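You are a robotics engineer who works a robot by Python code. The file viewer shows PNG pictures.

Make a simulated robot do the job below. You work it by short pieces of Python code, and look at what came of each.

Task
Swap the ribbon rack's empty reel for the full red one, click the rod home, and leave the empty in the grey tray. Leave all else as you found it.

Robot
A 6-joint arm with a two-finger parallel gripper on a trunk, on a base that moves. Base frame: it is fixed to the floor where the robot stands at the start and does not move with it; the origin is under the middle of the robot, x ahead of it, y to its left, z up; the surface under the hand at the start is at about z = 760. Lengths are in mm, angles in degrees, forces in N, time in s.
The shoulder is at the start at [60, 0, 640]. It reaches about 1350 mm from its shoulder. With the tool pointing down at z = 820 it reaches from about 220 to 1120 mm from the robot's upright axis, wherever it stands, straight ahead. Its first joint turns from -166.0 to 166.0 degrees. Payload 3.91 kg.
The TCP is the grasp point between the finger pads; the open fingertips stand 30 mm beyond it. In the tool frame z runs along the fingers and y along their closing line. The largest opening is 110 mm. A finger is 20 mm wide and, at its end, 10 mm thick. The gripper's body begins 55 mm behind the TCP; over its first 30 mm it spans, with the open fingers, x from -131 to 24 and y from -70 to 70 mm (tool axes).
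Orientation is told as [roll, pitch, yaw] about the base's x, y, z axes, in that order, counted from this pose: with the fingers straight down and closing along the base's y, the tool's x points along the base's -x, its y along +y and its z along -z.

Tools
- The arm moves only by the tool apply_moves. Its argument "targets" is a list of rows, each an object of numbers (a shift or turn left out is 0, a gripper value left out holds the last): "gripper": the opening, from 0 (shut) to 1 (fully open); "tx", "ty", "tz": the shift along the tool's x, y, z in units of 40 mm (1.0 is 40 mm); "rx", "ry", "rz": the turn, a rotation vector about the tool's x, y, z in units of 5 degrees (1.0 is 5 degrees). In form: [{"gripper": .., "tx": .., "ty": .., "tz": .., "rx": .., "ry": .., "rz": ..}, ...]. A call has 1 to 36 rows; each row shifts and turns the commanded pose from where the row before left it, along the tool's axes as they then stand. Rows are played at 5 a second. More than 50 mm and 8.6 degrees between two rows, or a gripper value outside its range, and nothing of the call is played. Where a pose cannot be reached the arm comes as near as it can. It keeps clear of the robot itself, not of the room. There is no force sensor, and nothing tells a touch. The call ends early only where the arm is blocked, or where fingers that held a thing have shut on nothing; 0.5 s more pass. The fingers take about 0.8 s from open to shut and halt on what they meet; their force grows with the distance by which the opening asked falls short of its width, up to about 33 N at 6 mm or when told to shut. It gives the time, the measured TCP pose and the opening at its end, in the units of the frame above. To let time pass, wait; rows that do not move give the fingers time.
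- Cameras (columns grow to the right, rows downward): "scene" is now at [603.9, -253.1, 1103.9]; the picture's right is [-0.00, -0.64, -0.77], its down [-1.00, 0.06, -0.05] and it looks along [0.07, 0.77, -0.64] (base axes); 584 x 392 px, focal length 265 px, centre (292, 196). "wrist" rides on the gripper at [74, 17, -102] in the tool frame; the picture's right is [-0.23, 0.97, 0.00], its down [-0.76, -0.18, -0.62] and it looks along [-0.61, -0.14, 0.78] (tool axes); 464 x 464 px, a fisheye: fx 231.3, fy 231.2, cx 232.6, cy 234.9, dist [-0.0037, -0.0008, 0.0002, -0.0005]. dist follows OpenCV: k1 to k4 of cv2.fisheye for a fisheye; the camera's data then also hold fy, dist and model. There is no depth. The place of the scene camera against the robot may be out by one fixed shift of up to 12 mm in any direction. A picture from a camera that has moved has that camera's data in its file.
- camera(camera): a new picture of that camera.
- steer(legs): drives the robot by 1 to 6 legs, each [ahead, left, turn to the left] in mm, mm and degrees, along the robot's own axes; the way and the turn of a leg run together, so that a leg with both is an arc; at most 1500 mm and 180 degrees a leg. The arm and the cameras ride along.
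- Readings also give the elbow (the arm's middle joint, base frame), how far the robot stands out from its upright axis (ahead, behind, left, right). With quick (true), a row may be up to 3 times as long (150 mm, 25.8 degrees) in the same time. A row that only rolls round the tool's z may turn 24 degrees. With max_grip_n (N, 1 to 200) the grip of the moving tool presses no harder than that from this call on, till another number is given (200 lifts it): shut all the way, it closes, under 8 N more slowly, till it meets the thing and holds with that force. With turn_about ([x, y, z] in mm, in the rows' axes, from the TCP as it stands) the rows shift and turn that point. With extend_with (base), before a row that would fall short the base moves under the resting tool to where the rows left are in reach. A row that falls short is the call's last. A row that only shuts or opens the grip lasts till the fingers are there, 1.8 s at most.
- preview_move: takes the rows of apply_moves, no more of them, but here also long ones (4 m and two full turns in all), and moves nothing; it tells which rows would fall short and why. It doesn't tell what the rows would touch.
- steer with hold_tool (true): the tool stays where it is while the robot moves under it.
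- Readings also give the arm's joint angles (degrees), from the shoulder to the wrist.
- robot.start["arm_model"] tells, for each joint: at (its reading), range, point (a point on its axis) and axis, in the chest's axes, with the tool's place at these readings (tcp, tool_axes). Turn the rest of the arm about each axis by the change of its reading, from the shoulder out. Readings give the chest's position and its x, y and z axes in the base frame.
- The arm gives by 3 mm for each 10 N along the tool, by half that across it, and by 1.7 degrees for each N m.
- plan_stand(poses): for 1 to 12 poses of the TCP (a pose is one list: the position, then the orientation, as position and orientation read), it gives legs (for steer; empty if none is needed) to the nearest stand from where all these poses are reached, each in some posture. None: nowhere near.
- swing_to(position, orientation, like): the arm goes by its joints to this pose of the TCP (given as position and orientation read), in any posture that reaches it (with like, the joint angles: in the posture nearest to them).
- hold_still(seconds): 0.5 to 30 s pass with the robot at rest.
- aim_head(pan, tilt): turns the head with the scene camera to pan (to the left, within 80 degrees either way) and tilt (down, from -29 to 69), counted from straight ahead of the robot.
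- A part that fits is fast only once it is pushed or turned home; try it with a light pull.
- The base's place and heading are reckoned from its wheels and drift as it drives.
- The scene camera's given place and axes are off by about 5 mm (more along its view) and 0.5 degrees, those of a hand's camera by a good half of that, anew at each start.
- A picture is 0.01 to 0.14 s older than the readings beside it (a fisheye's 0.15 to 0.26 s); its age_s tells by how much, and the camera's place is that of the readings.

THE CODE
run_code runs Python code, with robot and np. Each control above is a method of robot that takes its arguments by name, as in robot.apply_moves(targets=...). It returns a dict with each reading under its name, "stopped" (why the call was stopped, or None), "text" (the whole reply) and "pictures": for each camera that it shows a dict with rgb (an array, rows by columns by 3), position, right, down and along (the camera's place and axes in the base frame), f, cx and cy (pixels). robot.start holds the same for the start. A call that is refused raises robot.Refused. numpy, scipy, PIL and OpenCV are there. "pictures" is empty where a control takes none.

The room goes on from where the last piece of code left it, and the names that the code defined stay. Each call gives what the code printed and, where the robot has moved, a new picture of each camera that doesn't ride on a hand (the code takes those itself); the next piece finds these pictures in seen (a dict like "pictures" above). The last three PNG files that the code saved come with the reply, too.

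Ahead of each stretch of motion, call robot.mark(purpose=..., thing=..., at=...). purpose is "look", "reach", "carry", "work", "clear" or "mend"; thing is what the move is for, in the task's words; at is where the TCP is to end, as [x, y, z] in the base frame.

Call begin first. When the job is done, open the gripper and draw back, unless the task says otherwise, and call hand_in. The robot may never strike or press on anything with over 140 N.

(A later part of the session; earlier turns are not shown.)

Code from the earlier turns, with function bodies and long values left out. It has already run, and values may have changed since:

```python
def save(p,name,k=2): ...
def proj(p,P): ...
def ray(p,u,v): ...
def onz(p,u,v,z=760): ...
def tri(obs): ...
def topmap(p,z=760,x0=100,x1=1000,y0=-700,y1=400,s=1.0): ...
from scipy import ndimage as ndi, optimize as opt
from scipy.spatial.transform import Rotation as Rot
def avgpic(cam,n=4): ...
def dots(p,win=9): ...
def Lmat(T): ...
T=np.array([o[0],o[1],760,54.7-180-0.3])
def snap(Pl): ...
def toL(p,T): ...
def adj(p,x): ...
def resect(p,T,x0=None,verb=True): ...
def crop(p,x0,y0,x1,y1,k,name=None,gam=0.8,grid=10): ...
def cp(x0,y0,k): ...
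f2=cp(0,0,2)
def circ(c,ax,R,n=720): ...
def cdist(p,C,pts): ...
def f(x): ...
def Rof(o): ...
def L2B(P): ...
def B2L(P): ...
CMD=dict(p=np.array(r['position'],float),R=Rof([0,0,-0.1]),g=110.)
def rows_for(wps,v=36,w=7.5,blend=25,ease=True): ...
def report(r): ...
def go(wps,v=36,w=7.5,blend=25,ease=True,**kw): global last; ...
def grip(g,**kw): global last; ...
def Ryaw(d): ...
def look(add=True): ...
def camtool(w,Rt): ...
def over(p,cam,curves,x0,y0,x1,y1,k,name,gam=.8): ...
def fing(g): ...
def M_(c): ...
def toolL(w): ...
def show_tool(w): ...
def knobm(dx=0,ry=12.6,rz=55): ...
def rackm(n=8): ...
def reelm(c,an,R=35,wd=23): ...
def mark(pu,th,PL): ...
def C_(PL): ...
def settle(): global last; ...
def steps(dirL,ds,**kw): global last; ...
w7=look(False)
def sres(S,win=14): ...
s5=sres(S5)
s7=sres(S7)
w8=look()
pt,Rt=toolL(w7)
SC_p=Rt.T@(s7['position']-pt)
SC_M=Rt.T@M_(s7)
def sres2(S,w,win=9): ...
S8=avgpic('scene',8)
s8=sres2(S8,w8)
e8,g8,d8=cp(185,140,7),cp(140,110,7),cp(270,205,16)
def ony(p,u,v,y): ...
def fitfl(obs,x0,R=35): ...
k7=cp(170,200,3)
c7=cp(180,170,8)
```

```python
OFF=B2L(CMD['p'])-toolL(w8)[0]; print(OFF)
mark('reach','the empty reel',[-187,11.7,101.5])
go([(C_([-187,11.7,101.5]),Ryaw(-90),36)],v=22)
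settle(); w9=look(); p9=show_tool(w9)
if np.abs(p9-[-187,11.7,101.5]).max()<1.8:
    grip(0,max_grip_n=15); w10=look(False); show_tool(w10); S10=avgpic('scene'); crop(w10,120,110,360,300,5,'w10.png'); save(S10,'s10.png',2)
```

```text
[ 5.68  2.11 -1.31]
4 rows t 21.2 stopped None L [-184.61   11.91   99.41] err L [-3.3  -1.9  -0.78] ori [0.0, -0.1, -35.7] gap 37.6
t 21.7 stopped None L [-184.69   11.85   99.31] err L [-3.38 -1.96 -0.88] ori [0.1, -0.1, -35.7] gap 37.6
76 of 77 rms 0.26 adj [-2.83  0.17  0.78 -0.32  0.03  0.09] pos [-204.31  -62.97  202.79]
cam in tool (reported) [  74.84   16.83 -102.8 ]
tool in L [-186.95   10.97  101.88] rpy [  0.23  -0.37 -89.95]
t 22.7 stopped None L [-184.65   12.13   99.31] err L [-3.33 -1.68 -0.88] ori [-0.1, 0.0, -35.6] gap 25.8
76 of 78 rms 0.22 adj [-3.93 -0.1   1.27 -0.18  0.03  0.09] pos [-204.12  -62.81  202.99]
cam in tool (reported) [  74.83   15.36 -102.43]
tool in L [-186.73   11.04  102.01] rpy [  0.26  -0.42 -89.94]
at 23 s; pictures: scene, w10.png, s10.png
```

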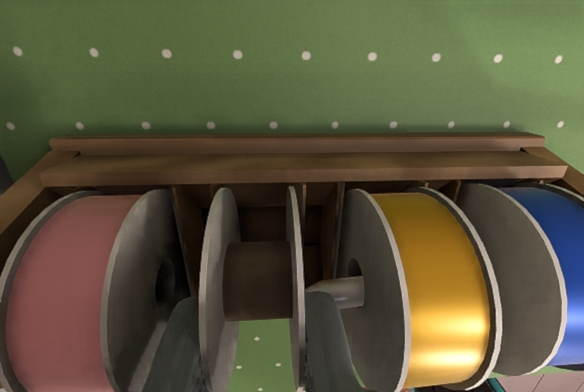

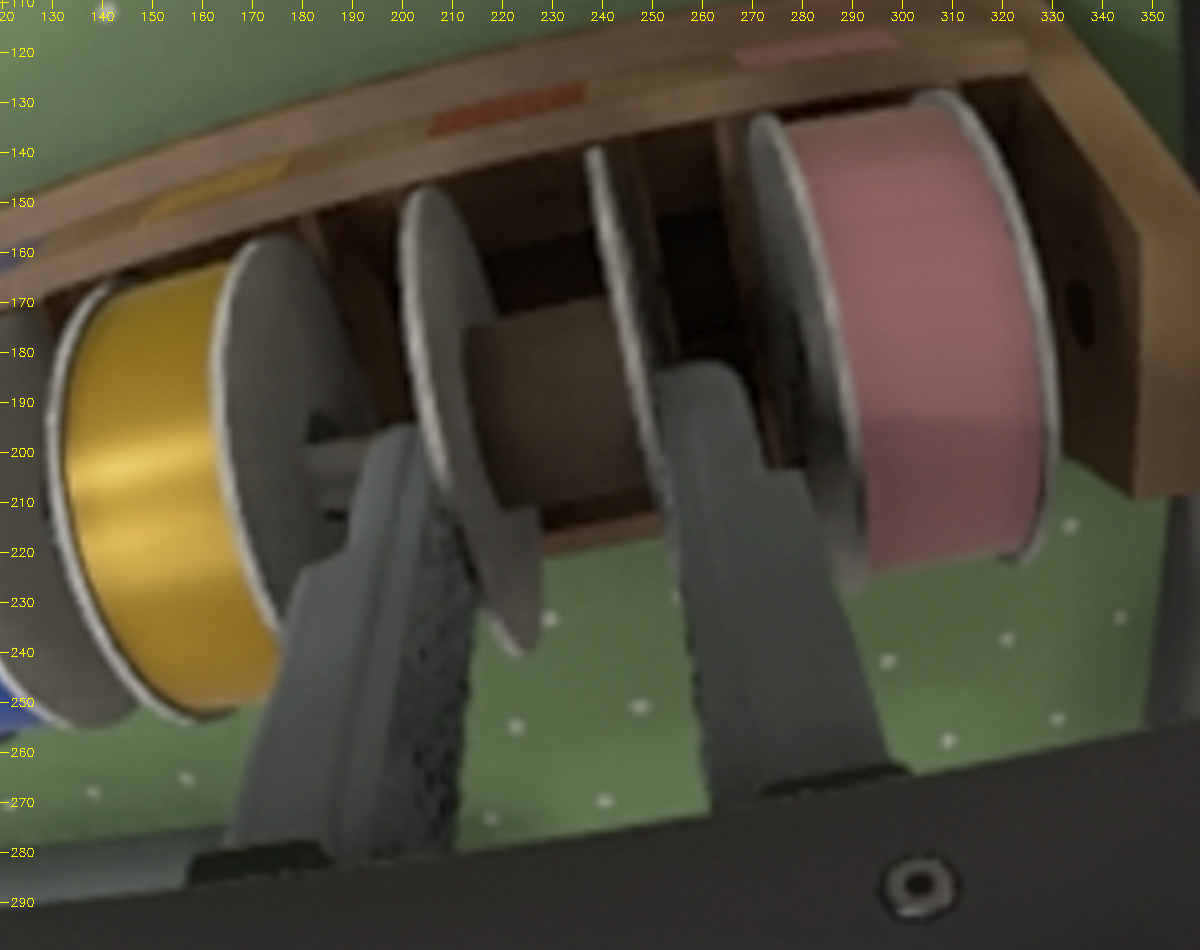

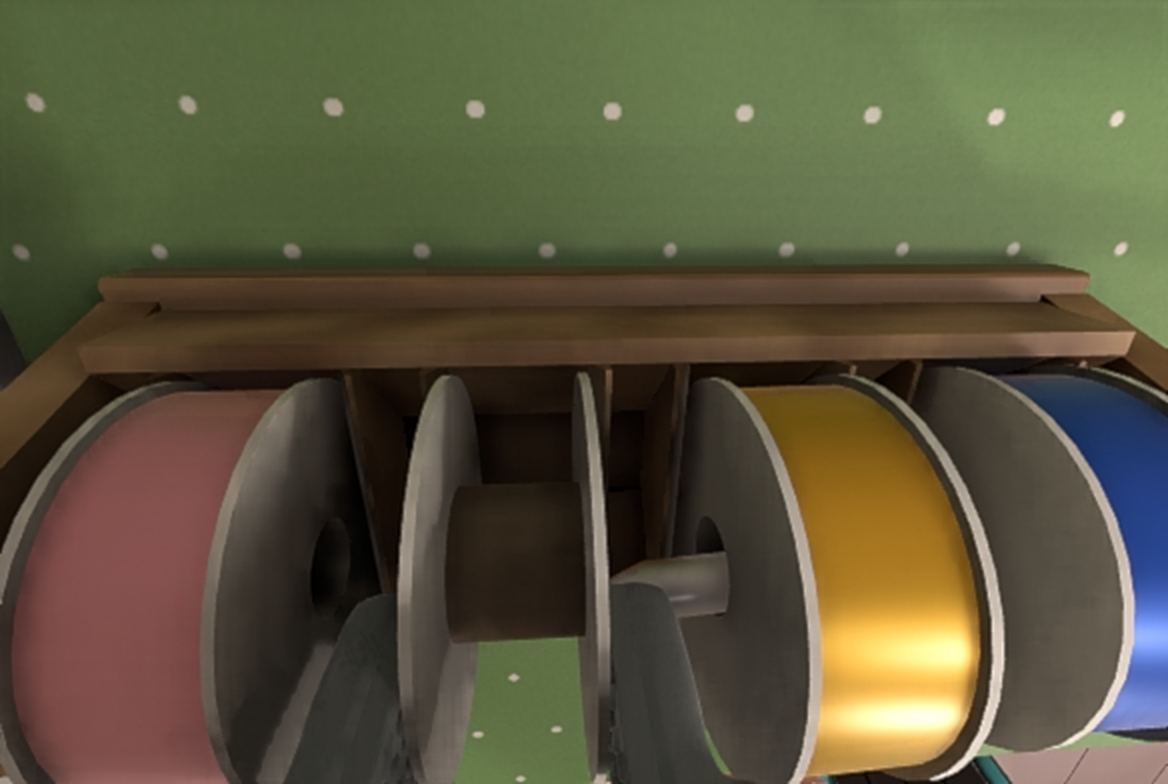

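```python
SLOT_CMD=CMD['p'].copy()
mark('carry','the empty reel',[-40,190,87])
steps([-0.03,0,1],[2,4,5,6,8,9,6])
w11=look(False); show_tool(w11); S11=avgpic('scene'); save(w11,'w11.png',2); save(S11,'s11.png',2)
```

```text
t 24.5 stopped None L [-185.16   11.64  139.11] err L [-2.64 -2.17 -1.08] ori [0.0, -0.1, -35.6] gap 25.6
101 of 101 rms 0.24 adj [-4.92 -0.59 -2.87 -0.2  -0.02  0.09] pos [-205.27  -62.55  239.04]
cam in tool (reported) [  73.42   15.19 -102.93]
tool in L [-187.86   11.36  138.12] rpy [  0.29  -0.39 -89.92]
at 25 s; pictures: scene, w11.png, s11.png
```

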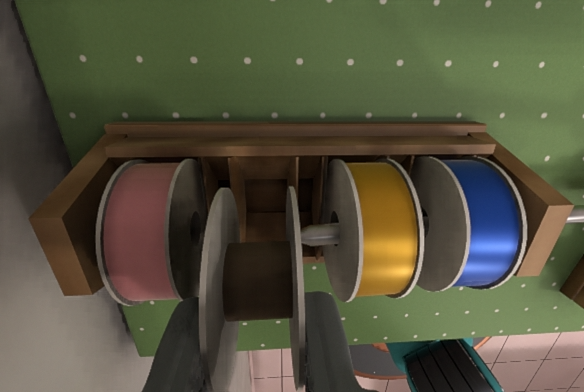

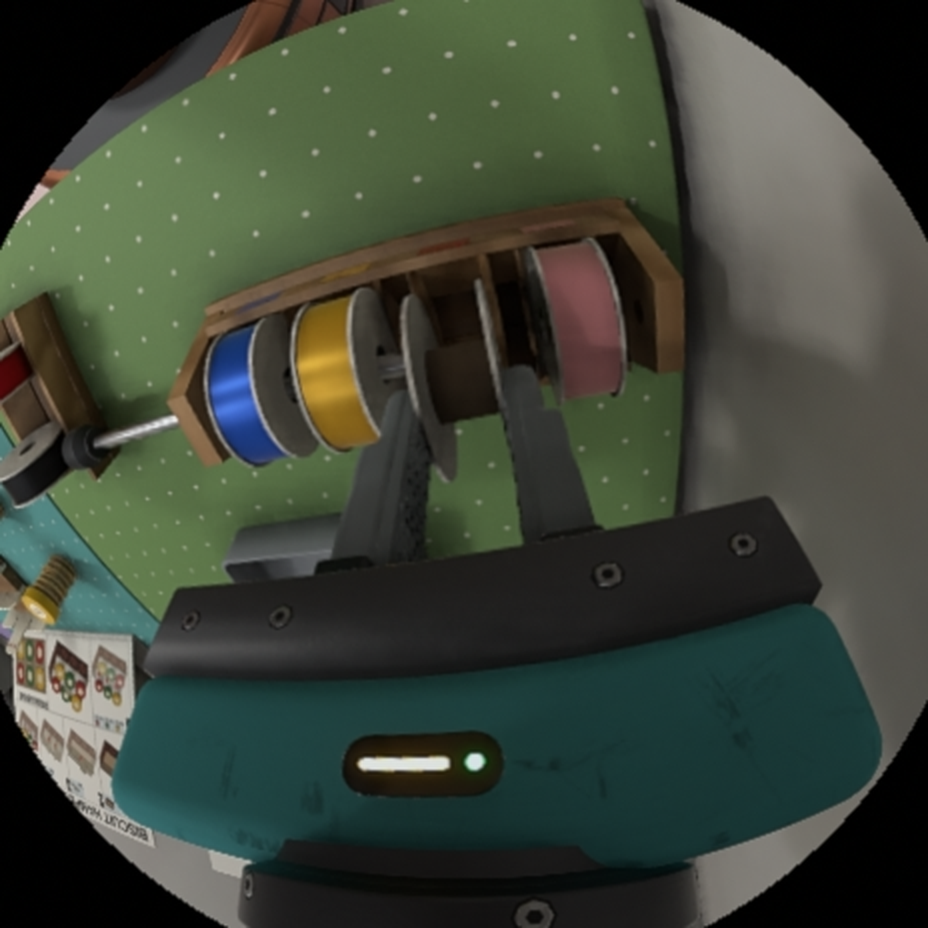

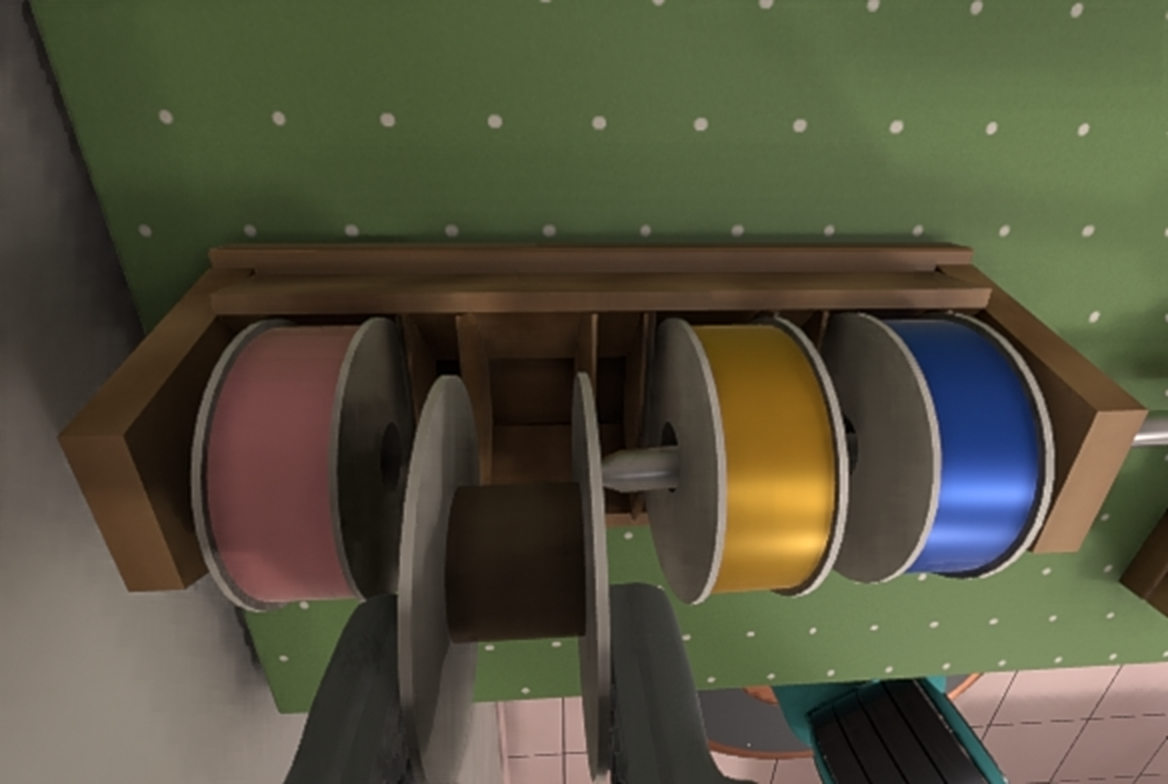

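```python
pA=L2B(B2L(CMD['p'])+[0,4,50]); OFF=np.array([2.,0,-1.8])
wps=[(pA,Ryaw(-90),0),(C_([-110,110,185]),Ryaw(-45),0),(C_([-40,188,150]),Ryaw(-8),0),(C_([-40,188,87.5]),Ryaw(-6),0)]
rows,c=rows_for(wps,v=34,blend=20)
# soften the touch-down: split the last row
l=rows.pop(); rows+=[{k:(v if k=='gripper' else v*f_) for k,v in l.items()} for f_ in(.68,.32)]
print(len(rows),robot.preview_move(targets=rows)['text'])
mark('carry','the empty reel',[-40,188,87.5])
last=robot.apply_moves(targets=rows); CMD.update(c); report(last)
settle(); w12=look(); show_tool(w12); S12=avgpic('scene'); save(w12,'w12.png',2)
```

```text
17 every row is in reach
t 28.3 stopped None L [-40.44 186.58  86.91] err L [-2.44 -1.42  1.21] ori [0.2, 0.1, 48.5] gap 25.6
t 28.8 stopped None L [-40.5  186.66  86.91] err L [-2.5  -1.34  1.21] ori [0.1, 0.1, 48.6] gap 25.6
42 of 42 rms 0.26 adj [ 0.07  0.6   0.26 -0.1   0.36 -0.02] pos [ 32.08 162.42 189.08]
cam in tool (reported) [  74.82   17.56 -101.74]
tool in L [-40.53 187.15  88.74] rpy [ 0.1   0.1  -5.87]
at 29 s; pictures: scene, w12.png
```

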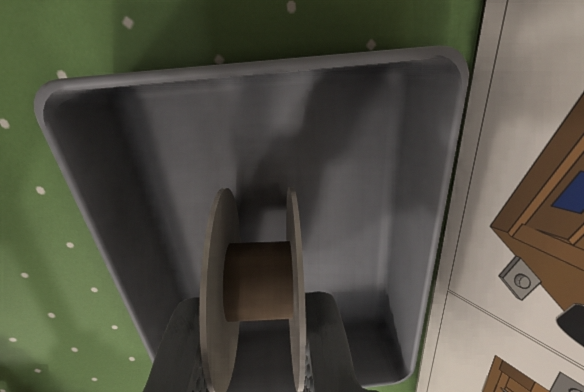

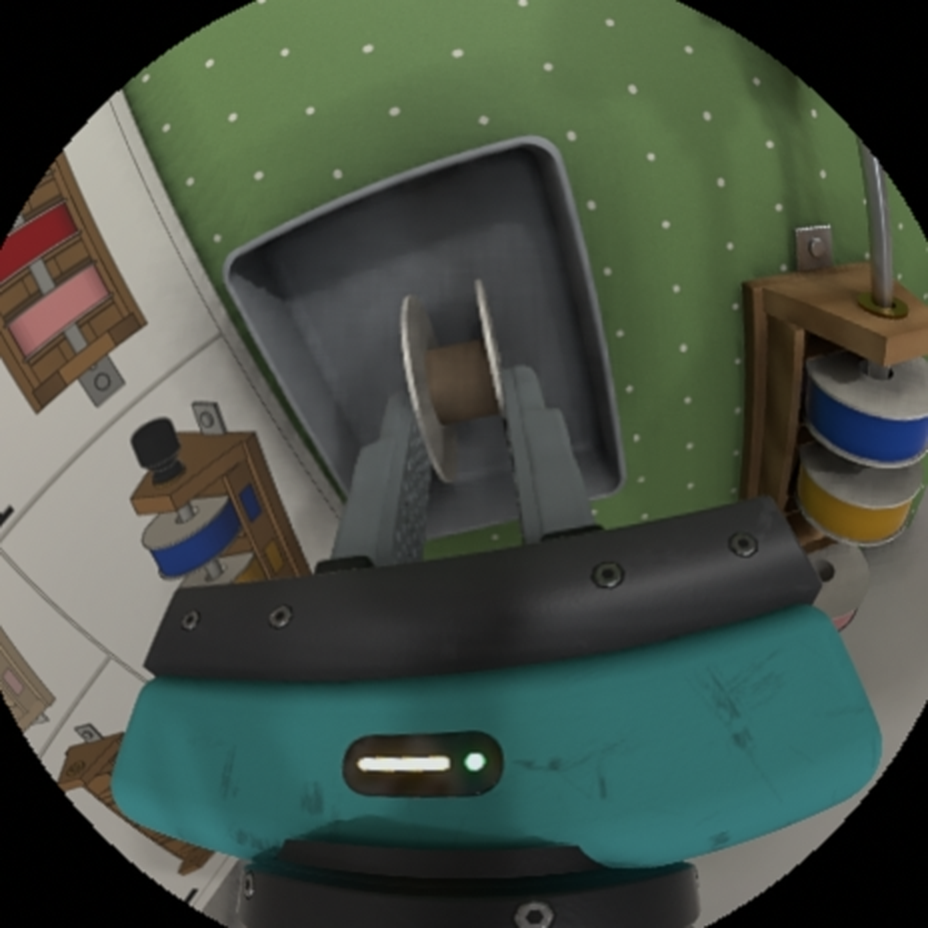

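```python
mark('clear','the empty reel',[-40,188,150])
last=robot.apply_moves(targets=[dict(tz=1.2/40),dict(gripper=44/110)]); CMD['p']=CMD['p']+CMD['R']@[0,0,1.2]; CMD['g']=44.; report(last)
S13=avgpic('scene',1); save(S13,'s13.png',1)
mark('reach','the full red reel',[126,-67,101])
OFF=np.array([1.,-0.5,-2.2])
go([(C_([-40,186,145]),Ryaw(-6),44),(C_([100,-30,160]),Ryaw(-6),46),(C_([126,-67,138]),Ryaw(-6),46)],blend=25)
settle(); w14=look(); show_tool(w14); S14=avgpic('scene'); s14=sres2(S14,w14)
over(w14,w14,reelm([126,-67,54],84,35,24.5)+reelm([133,2.5,54],84,35,24.5),110,100,330,290,6,'w14.png')
over(s14,s14,reelm([126,-67,54],84,35,24.5)+reelm([133,2.5,54],84,35,24.5),180,100,480,340,4,'s14.png')
```

```text
t 29.6 stopped None L [-40.42 186.71  83.51] err L [-2.42 -1.29 -0.99] ori [0.2, 0.1, 48.6] gap 43.7
12 rows t 32.4 stopped None L [124.28 -70.48 136.91] err L [-2.72 -2.98  1.11] ori [0.1, 0.0, 48.6] gap 46.8
t 32.9 stopped None L [124.1  -70.23 136.91] err L [-2.9  -2.73  1.11] ori [0.1, 0.1, 48.6] gap 46.8
89 of 89 rms 0.26 adj [ 1.15  3.21  1.25 -0.33  0.18  0.18] pos [199.08 -91.65 239.36]
cam in tool (reported) [  76.12   17.21 -101.04]
tool in L [126.32 -67.47 139.  ] rpy [-0.04  0.12 -5.62]
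44 of 44 rms 0.44 adj [-7.54  1.54  8.05 -0.26 -0.84  0.36] pos [ 53.4  -53.65 168.36]
  scene cam in tool [-73.99  -6.59 -29.21] was [-73.42  -6.44 -29.14]
at 33 s; pictures: scene, s13.png, w14.png, s14.png
```

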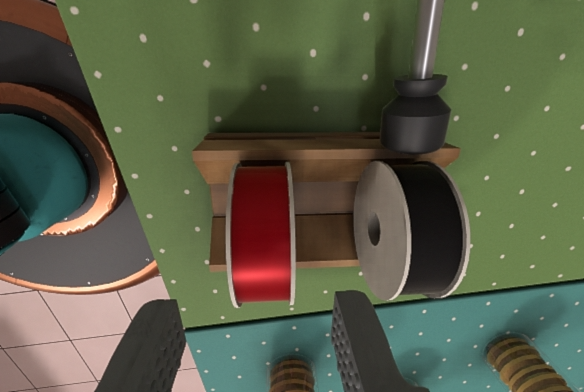

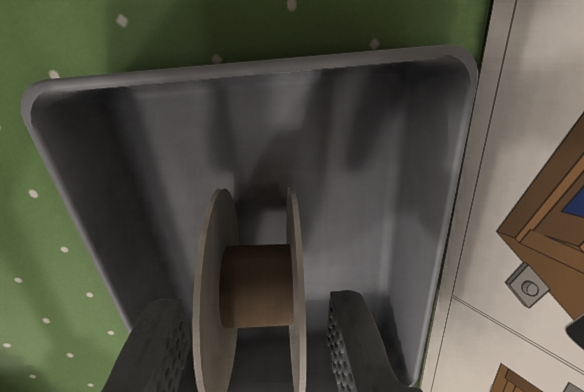

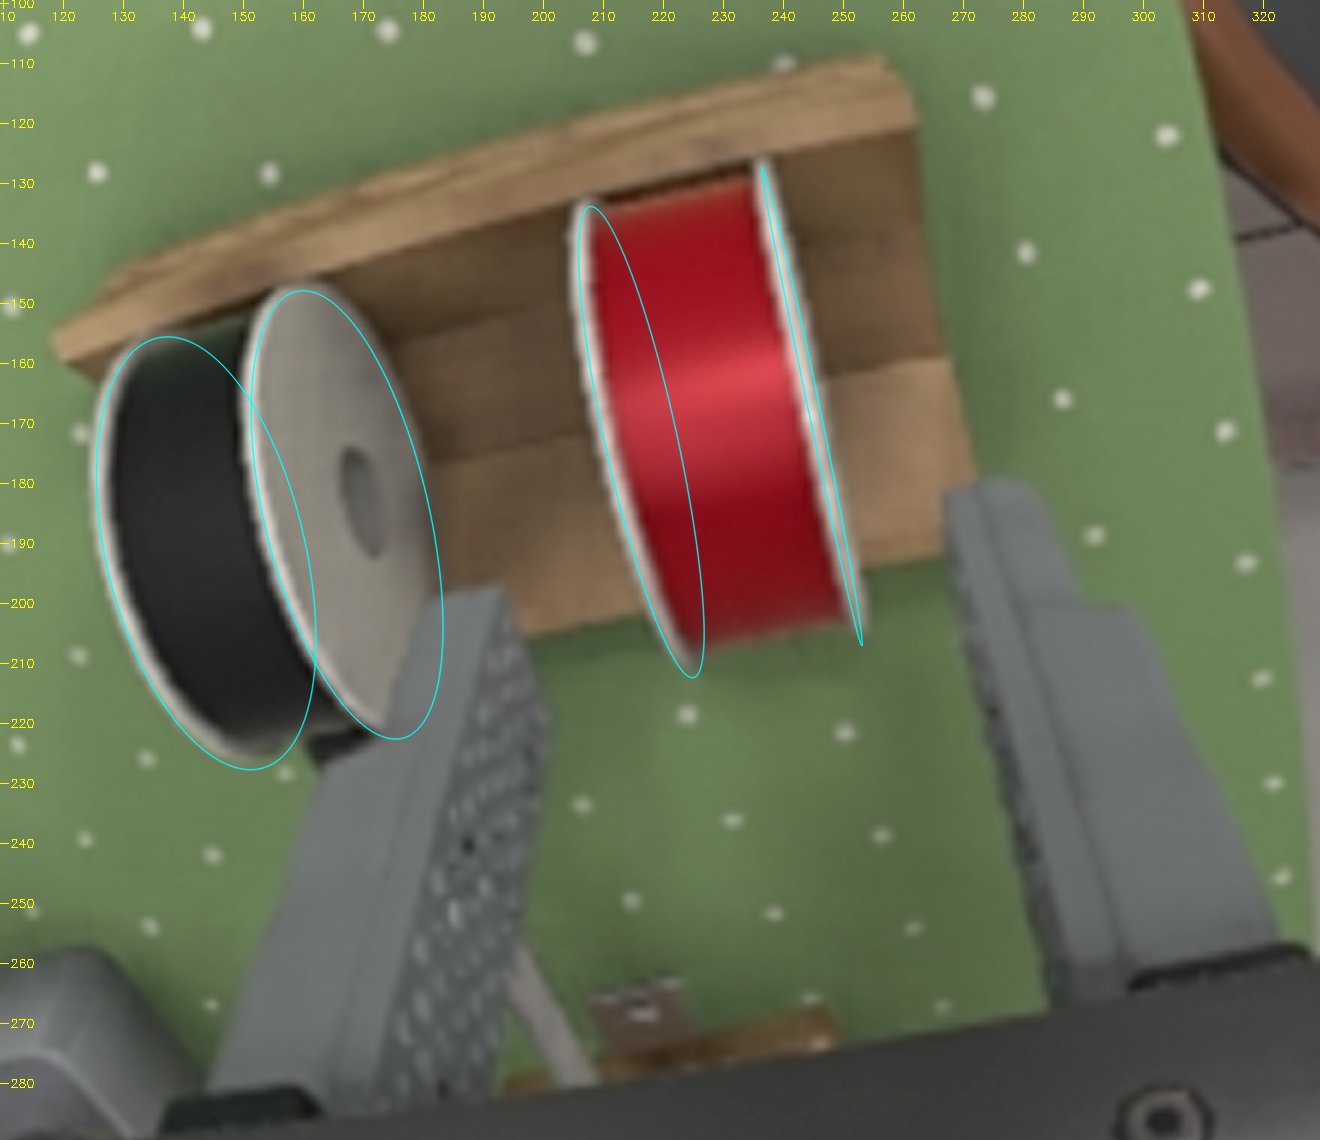

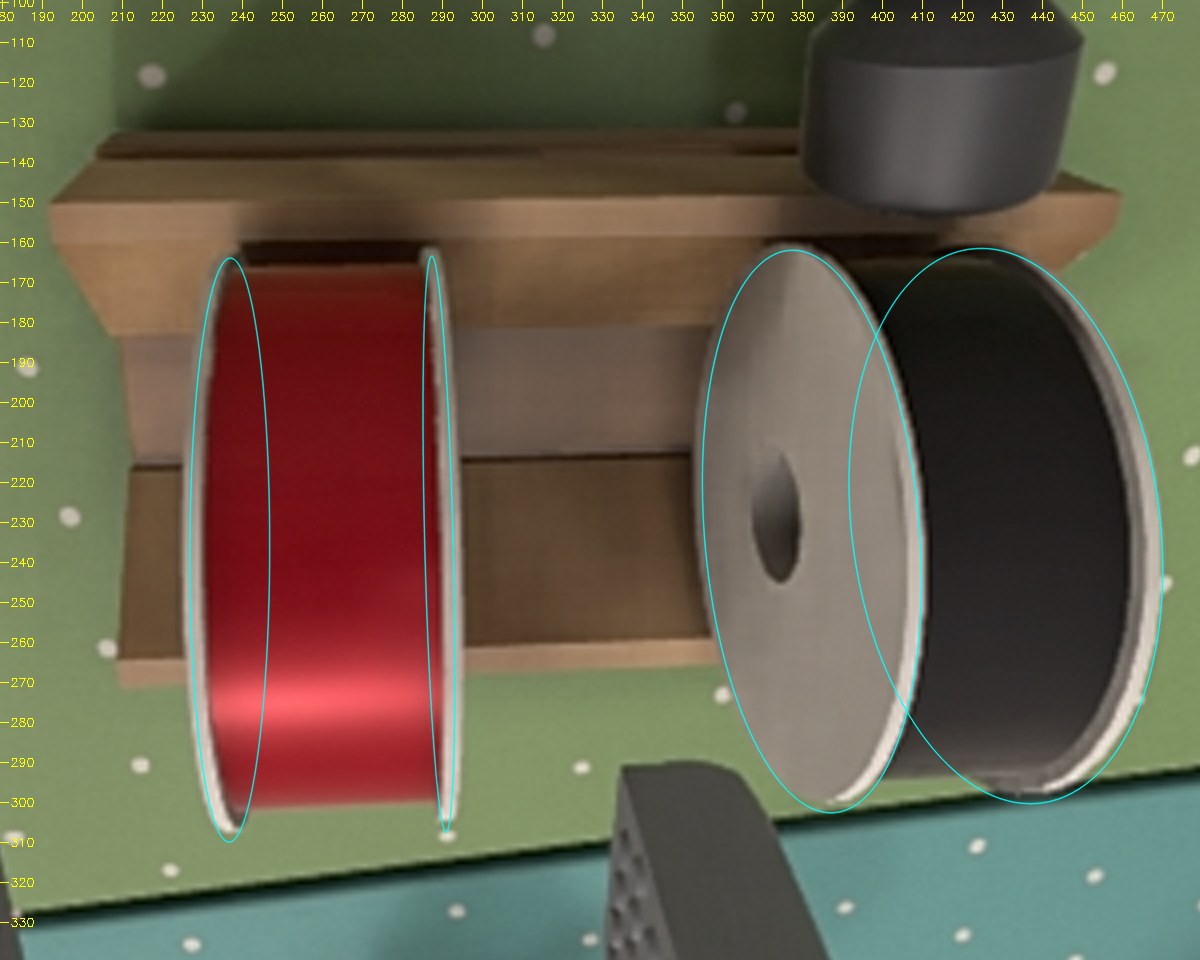

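```python
OFF=B2L(CMD['p'])-toolL(w14)[0]; print(OFF)
mark('reach','the full red reel',[126,-67.2,101.5])
go([(C_([126,-67.2,102]),Ryaw(-6.2),38)],v=22)
grip(0,max_grip_n=25); w15=look(); show_tool(w15); S15=avgpic('scene')
over(w15,w15,reelm([126,-67,53],84,35,24.5),120,110,360,300,5,'w15.png'); save(S15,'s15.png',2)
```

```text
[ 0.68 -0.03 -3.2 ]
4 rows t 34.0 stopped None L [126.17 -69.    99.21] err L [-0.51 -1.77  0.41] ori [0.1, 0.2, 48.0] gap 37.9
t 34.8 stopped None L [126.14 -68.78  99.31] err L [-0.54 -1.55  0.51] ori [-0.2, 0.0, 48.1] gap 25.6
77 of 77 rms 0.29 adj [ 0.61  1.79  1.29 -0.67  0.25  0.19] pos [198.66 -91.51 202.41]
cam in tool (reported) [  74.17   16.12 -101.86]
tool in L [126.34 -66.97 101.81] rpy [-0.22 -0.02 -6.17]
at 35 s; pictures: scene, w15.png, s15.png
```

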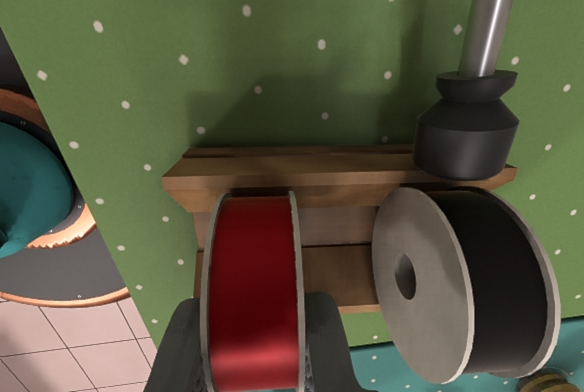

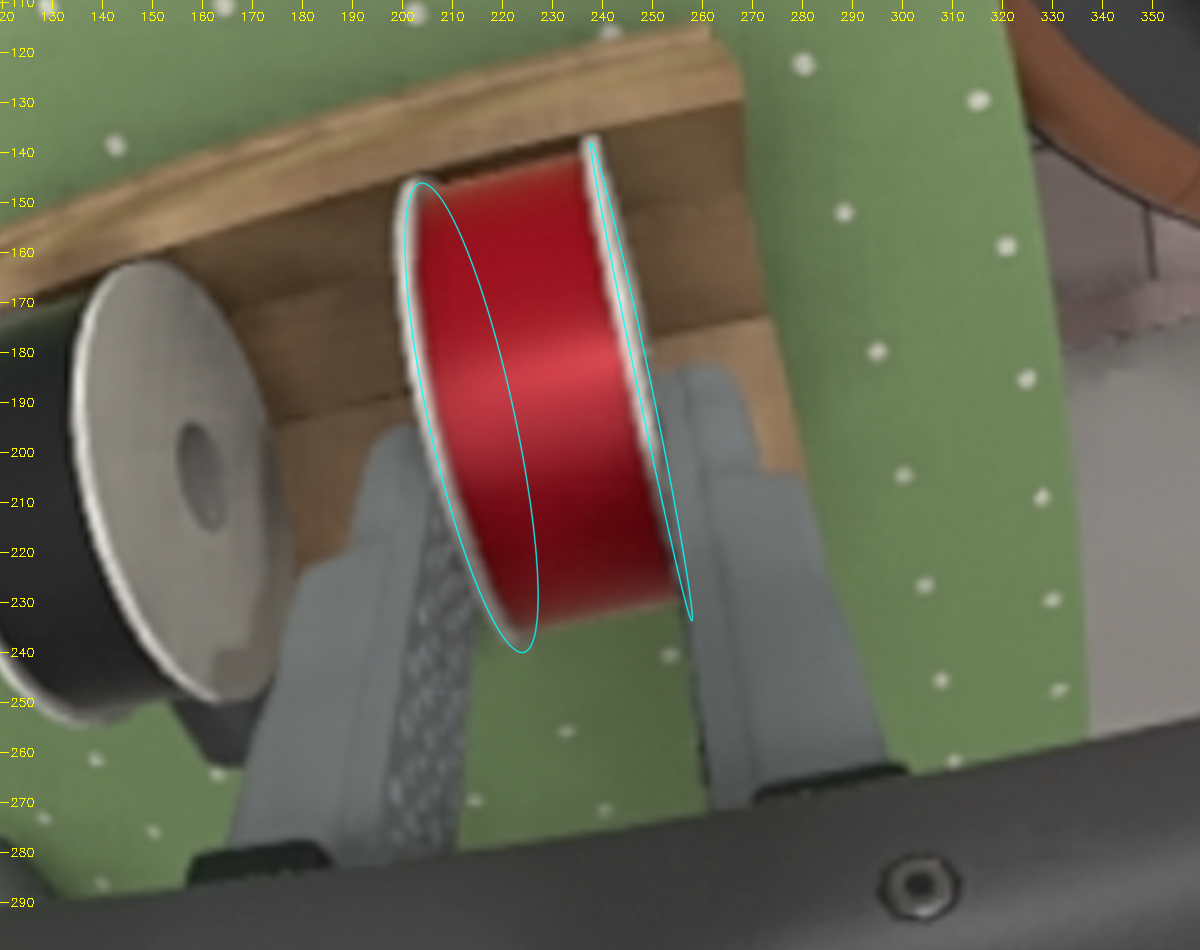

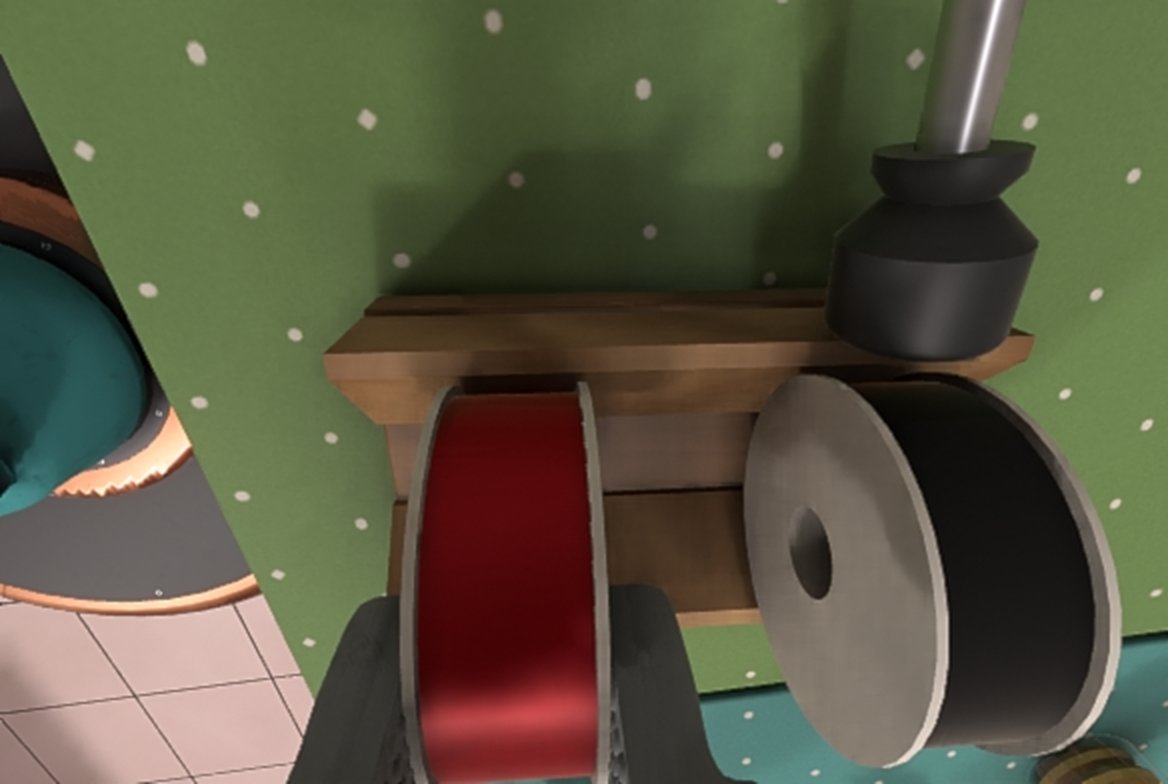

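```python
SL=B2L(SLOT_CMD)
mark('carry','the full red reel',[-187,12.5,102])
go([(C_([124,-67,160]),Ryaw(-6.2),0),(L2B(SL+[70,-25,98]),Ryaw(-78),0),(L2B(SL+[-1.5,1.5,98]),Ryaw(-90),0),(L2B(SL+[-1.5,1.5,58]),Ryaw(-90),0)],v=34,blend=20)
settle(); w16=look(); show_tool(w16); S16=avgpic('scene'); crop(w16,120,110,360,300,5,'w16.png',.7); crop(S16,150,120,420,392,4,'s16.png',.65)
```

```text
17 rows t 38.7 stopped None L [-184.39   13.66  157.51] err L [-1.58 -1.64 -0.68] ori [-0.2, -0.1, -35.4] gap 25.6
t 39.2 stopped None L [-184.     13.45  157.31] err L [-1.18 -1.85 -0.88] ori [-0.2, -0.1, -35.4] gap 25.6
104 of 104 rms 0.23 adj [-3.5  -0.11  1.34 -0.39  0.    0.1 ] pos [-205.82  -59.67  261.05]
cam in tool (reported) [  72.77   18.22 -102.59]
tool in L [-188.3    14.43  160.28] rpy [  0.48  -0.31 -89.75]
at 39 s; pictures: scene, w16.png, s16.png
```

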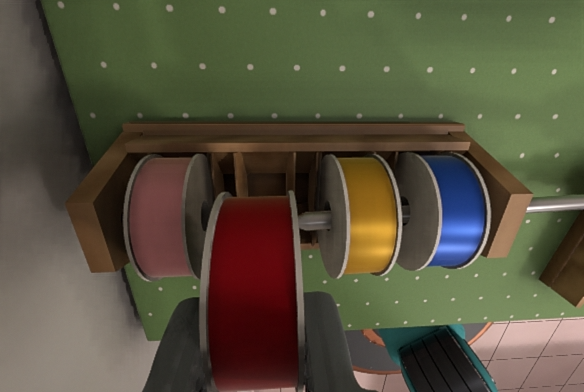

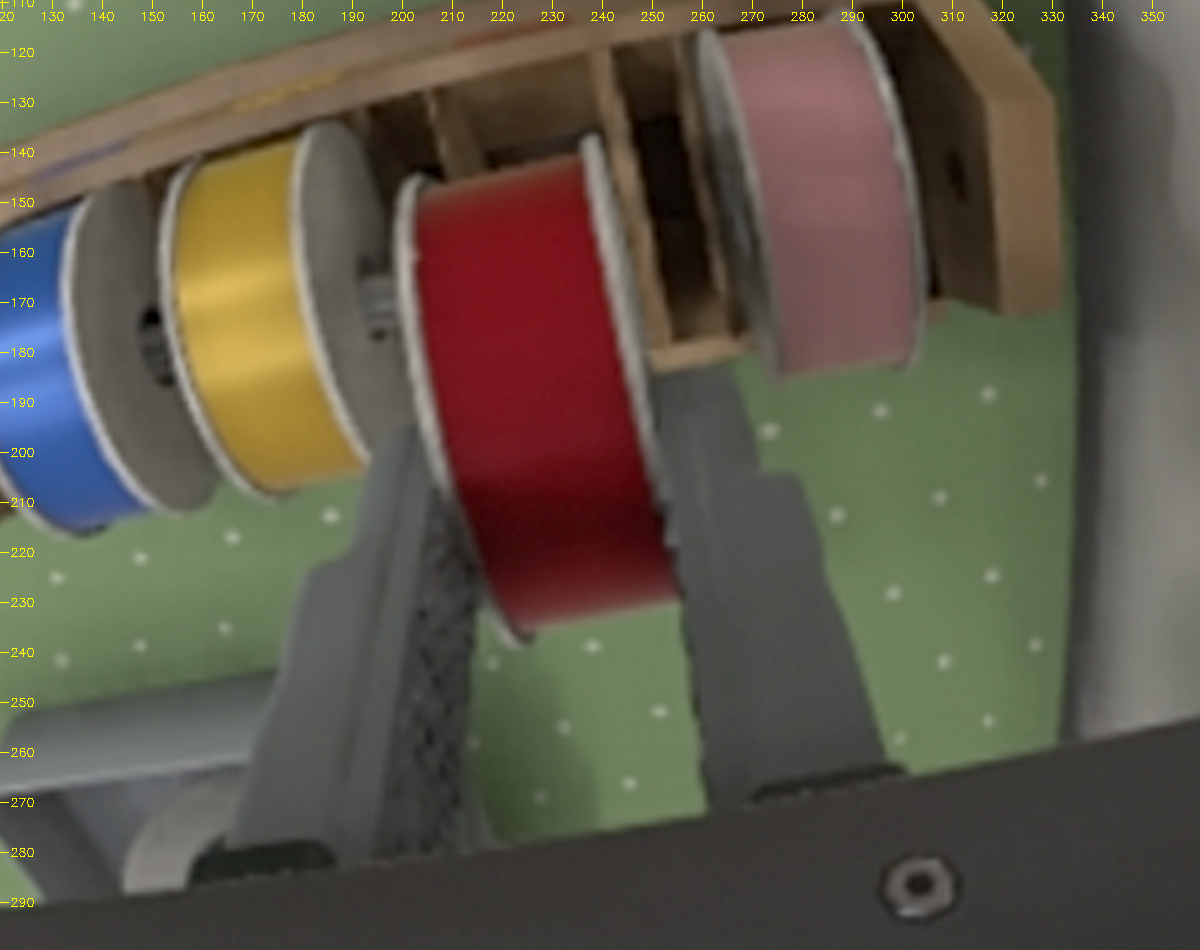

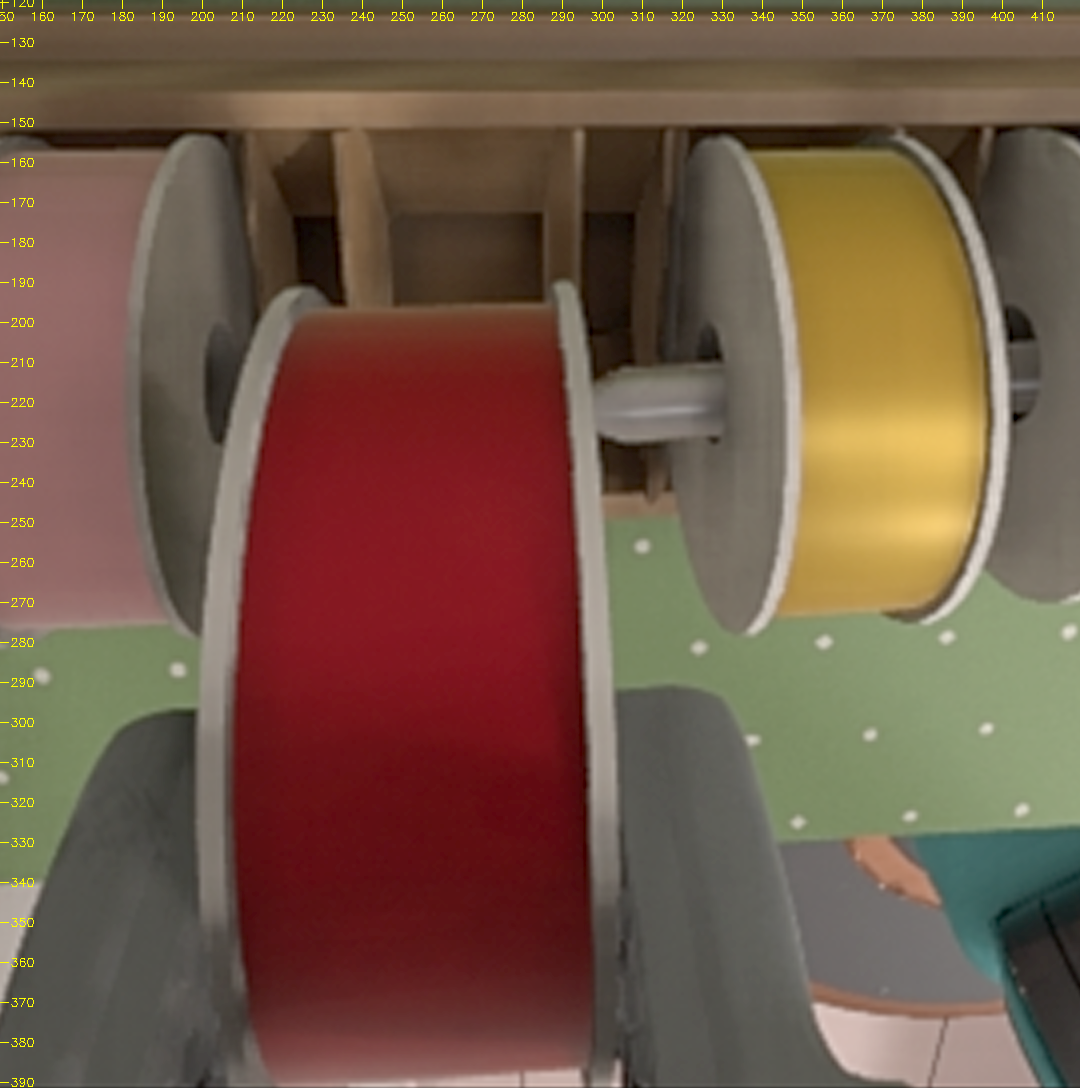

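```python
OFF=B2L(CMD['p'])-toolL(w16)[0]; print(OFF)
mark('carry','the full red reel',[-187,12.4,102])
go([(C_([-188.2,13,140]),Ryaw(-90.1),0),(C_([-187.0,12.4,115]),Ryaw(-90.1),0),(C_([-186.8,12.4,102]),Ryaw(-90.1),0)],v=9)
settle(); w17=look(); show_tool(w17); S17=avgpic('scene'); crop(w17,120,110,360,300,5,'w17.png',.7); save(S17,'s17.png',2)
```

```text
[ 5.49  0.87 -2.1 ]
9 rows t 41.5 stopped None L [-182.96   11.49  100.21] err L [-1.65 -1.78  0.31] ori [0.0, -0.1, -35.5] gap 25.6
t 42.0 stopped None L [-182.93   11.27  100.21] err L [-1.61 -2.    0.31] ori [0.0, -0.2, -35.5] gap 25.6
81 of 81 rms 0.24 adj [-3.53 -0.79  2.13 -0.32 -0.03  0.1 ] pos [-203.51  -62.24  203.54]
cam in tool (reported) [  72.34   17.18 -101.45]
tool in L [-186.28   11.93  102.78] rpy [  0.25  -0.25 -89.84]
at 42 s; pictures: scene, w17.png, s17.png
```

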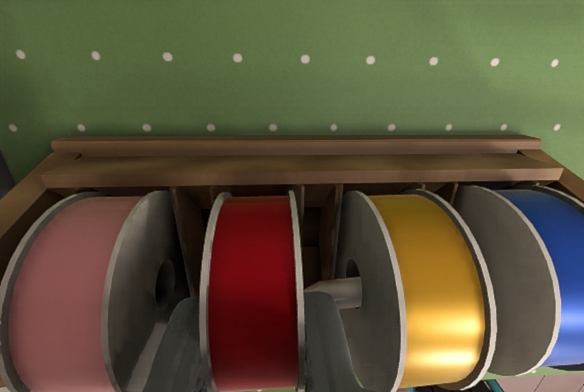

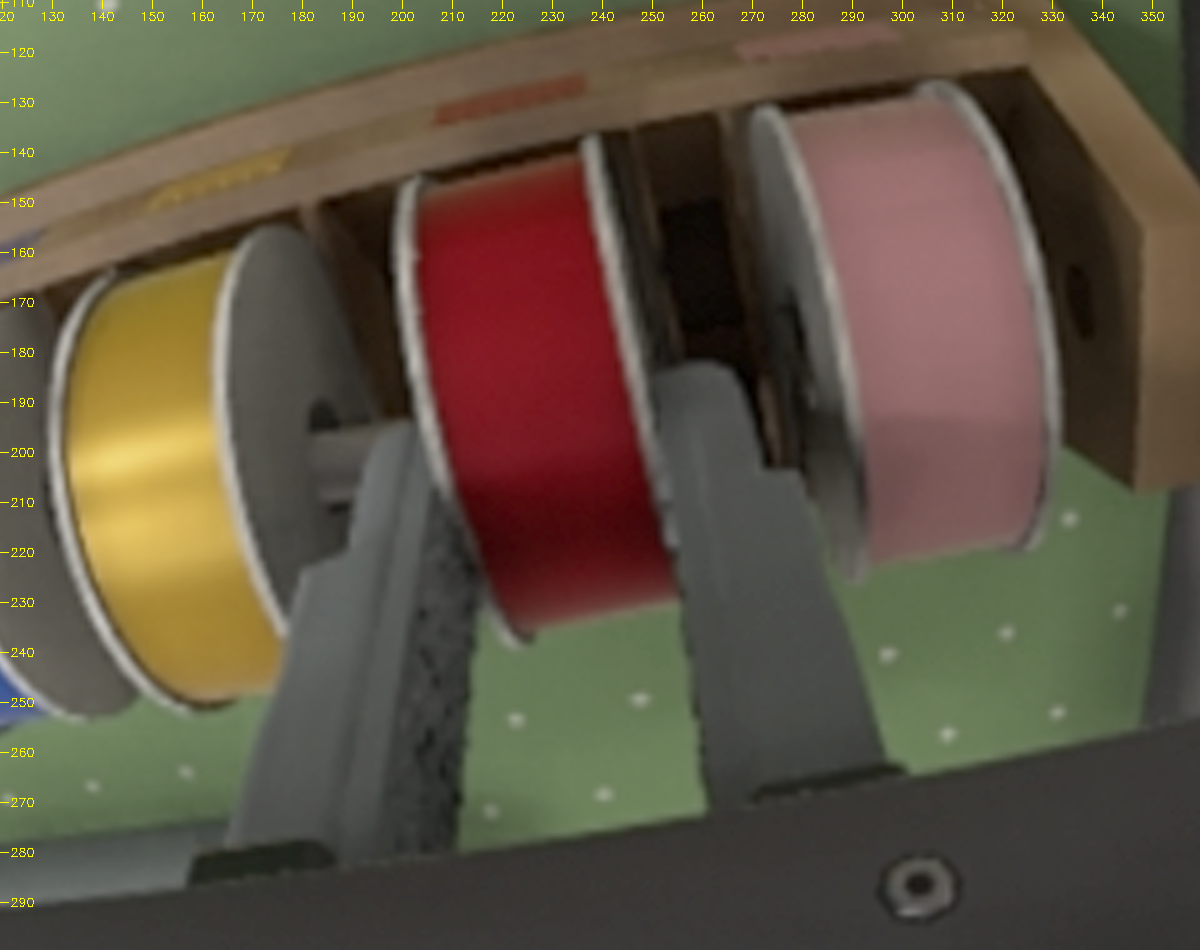

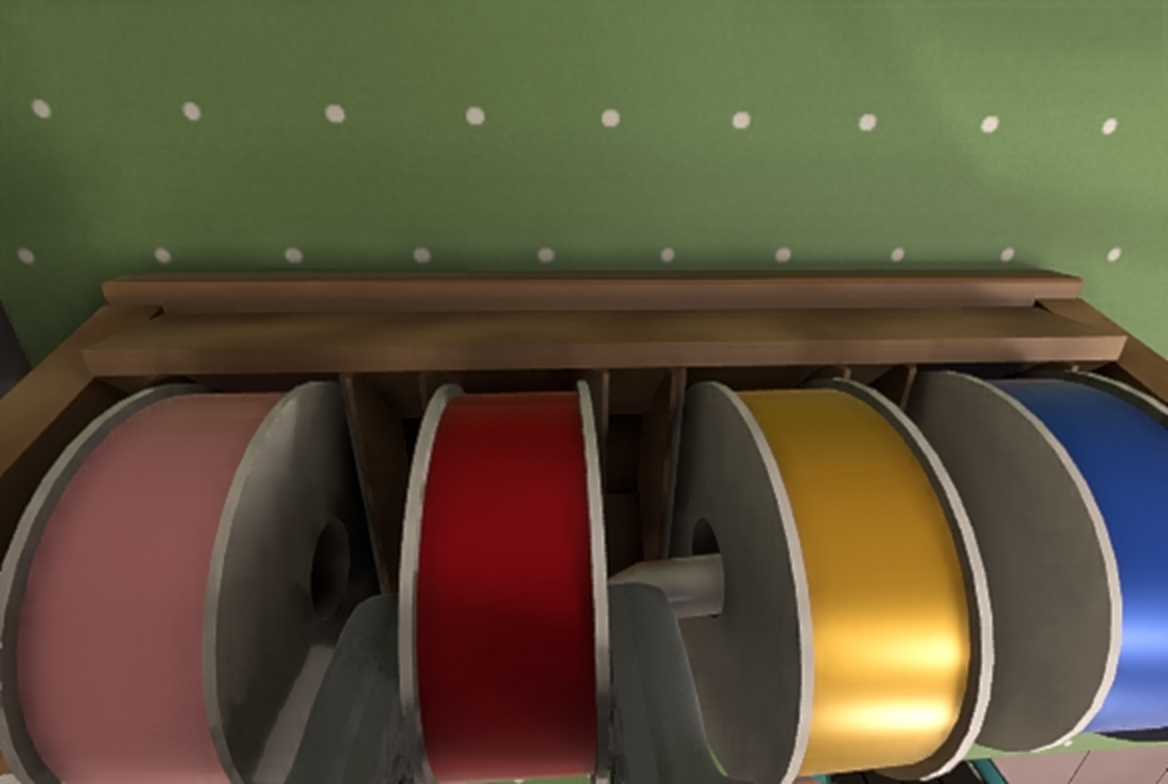

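```python
def Rtilt(t,d=0): return Rot.from_rotvec(np.radians(t)*Lmat(T)[0][:,1]).as_matrix()@Ryaw(d)
mark('clear','the full red reel',[-186,12,145])
grip(37); S18=avgpic('scene',2); save(S18,'s18.png',1)
pA=L2B(B2L(CMD['p'])+[0,0,50]); OFF=np.array([0.9,-0.5,-2.4])
mark('reach',"the rod's knob",[83,11.5,61])
go([(pA,Ryaw(-90.1),37),(C_([-60,12,165]),Rtilt(2,-45),39),(C_([76,11.5,145]),Rtilt(5.3,-0.3),42),(C_([79,11.5,98]),Rtilt(5.3,-0.3),42)],blend=20,max_grip_n=200)
settle(); w19=look(); show_tool(w19); S19=avgpic('scene'); s19=sres2(S19,w19,12)
crop(w19,150,110,320,290,6,'w19.png',.6); save(S19,'s19.png',2)
```

```text
t 42.6 stopped None L [-181.81   12.81  101.81] err L [-0.5  -0.47  1.91] ori [0.0, -0.2, -35.5] gap 36.8
17 rows t 46.4 stopped None L [77.95  9.87 95.11] err L [-1.95 -1.13 -0.49] ori [0.1, -5.3, 54.1] gap 42.8
t 46.9 stopped None L [77.84  9.67 95.31] err L [-2.06 -1.33 -0.29] ori [0.0, -5.3, 54.1] gap 42.8
87 of 87 rms 0.39 adj [ 1.41  1.79  0.92 -0.19  0.15  0.04] pos [162.81  -5.09 190.53]
cam in tool (reported) [  74.57   16.12 -101.62]
tool in L [79.3  12.26 97.38] rpy [-0.03  5.33 -0.27]
54 of 54 rms 0.58 adj [-7.6   0.26  8.36 -0.05 -0.8   0.34] pos [  8.56  18.78 133.57]
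  scene cam in tool [-73.82  -6.18 -29.46] was [-73.42  -6.44 -29.14]
at 47 s; pictures: scene, s18.png, w19.png, s19.png
```

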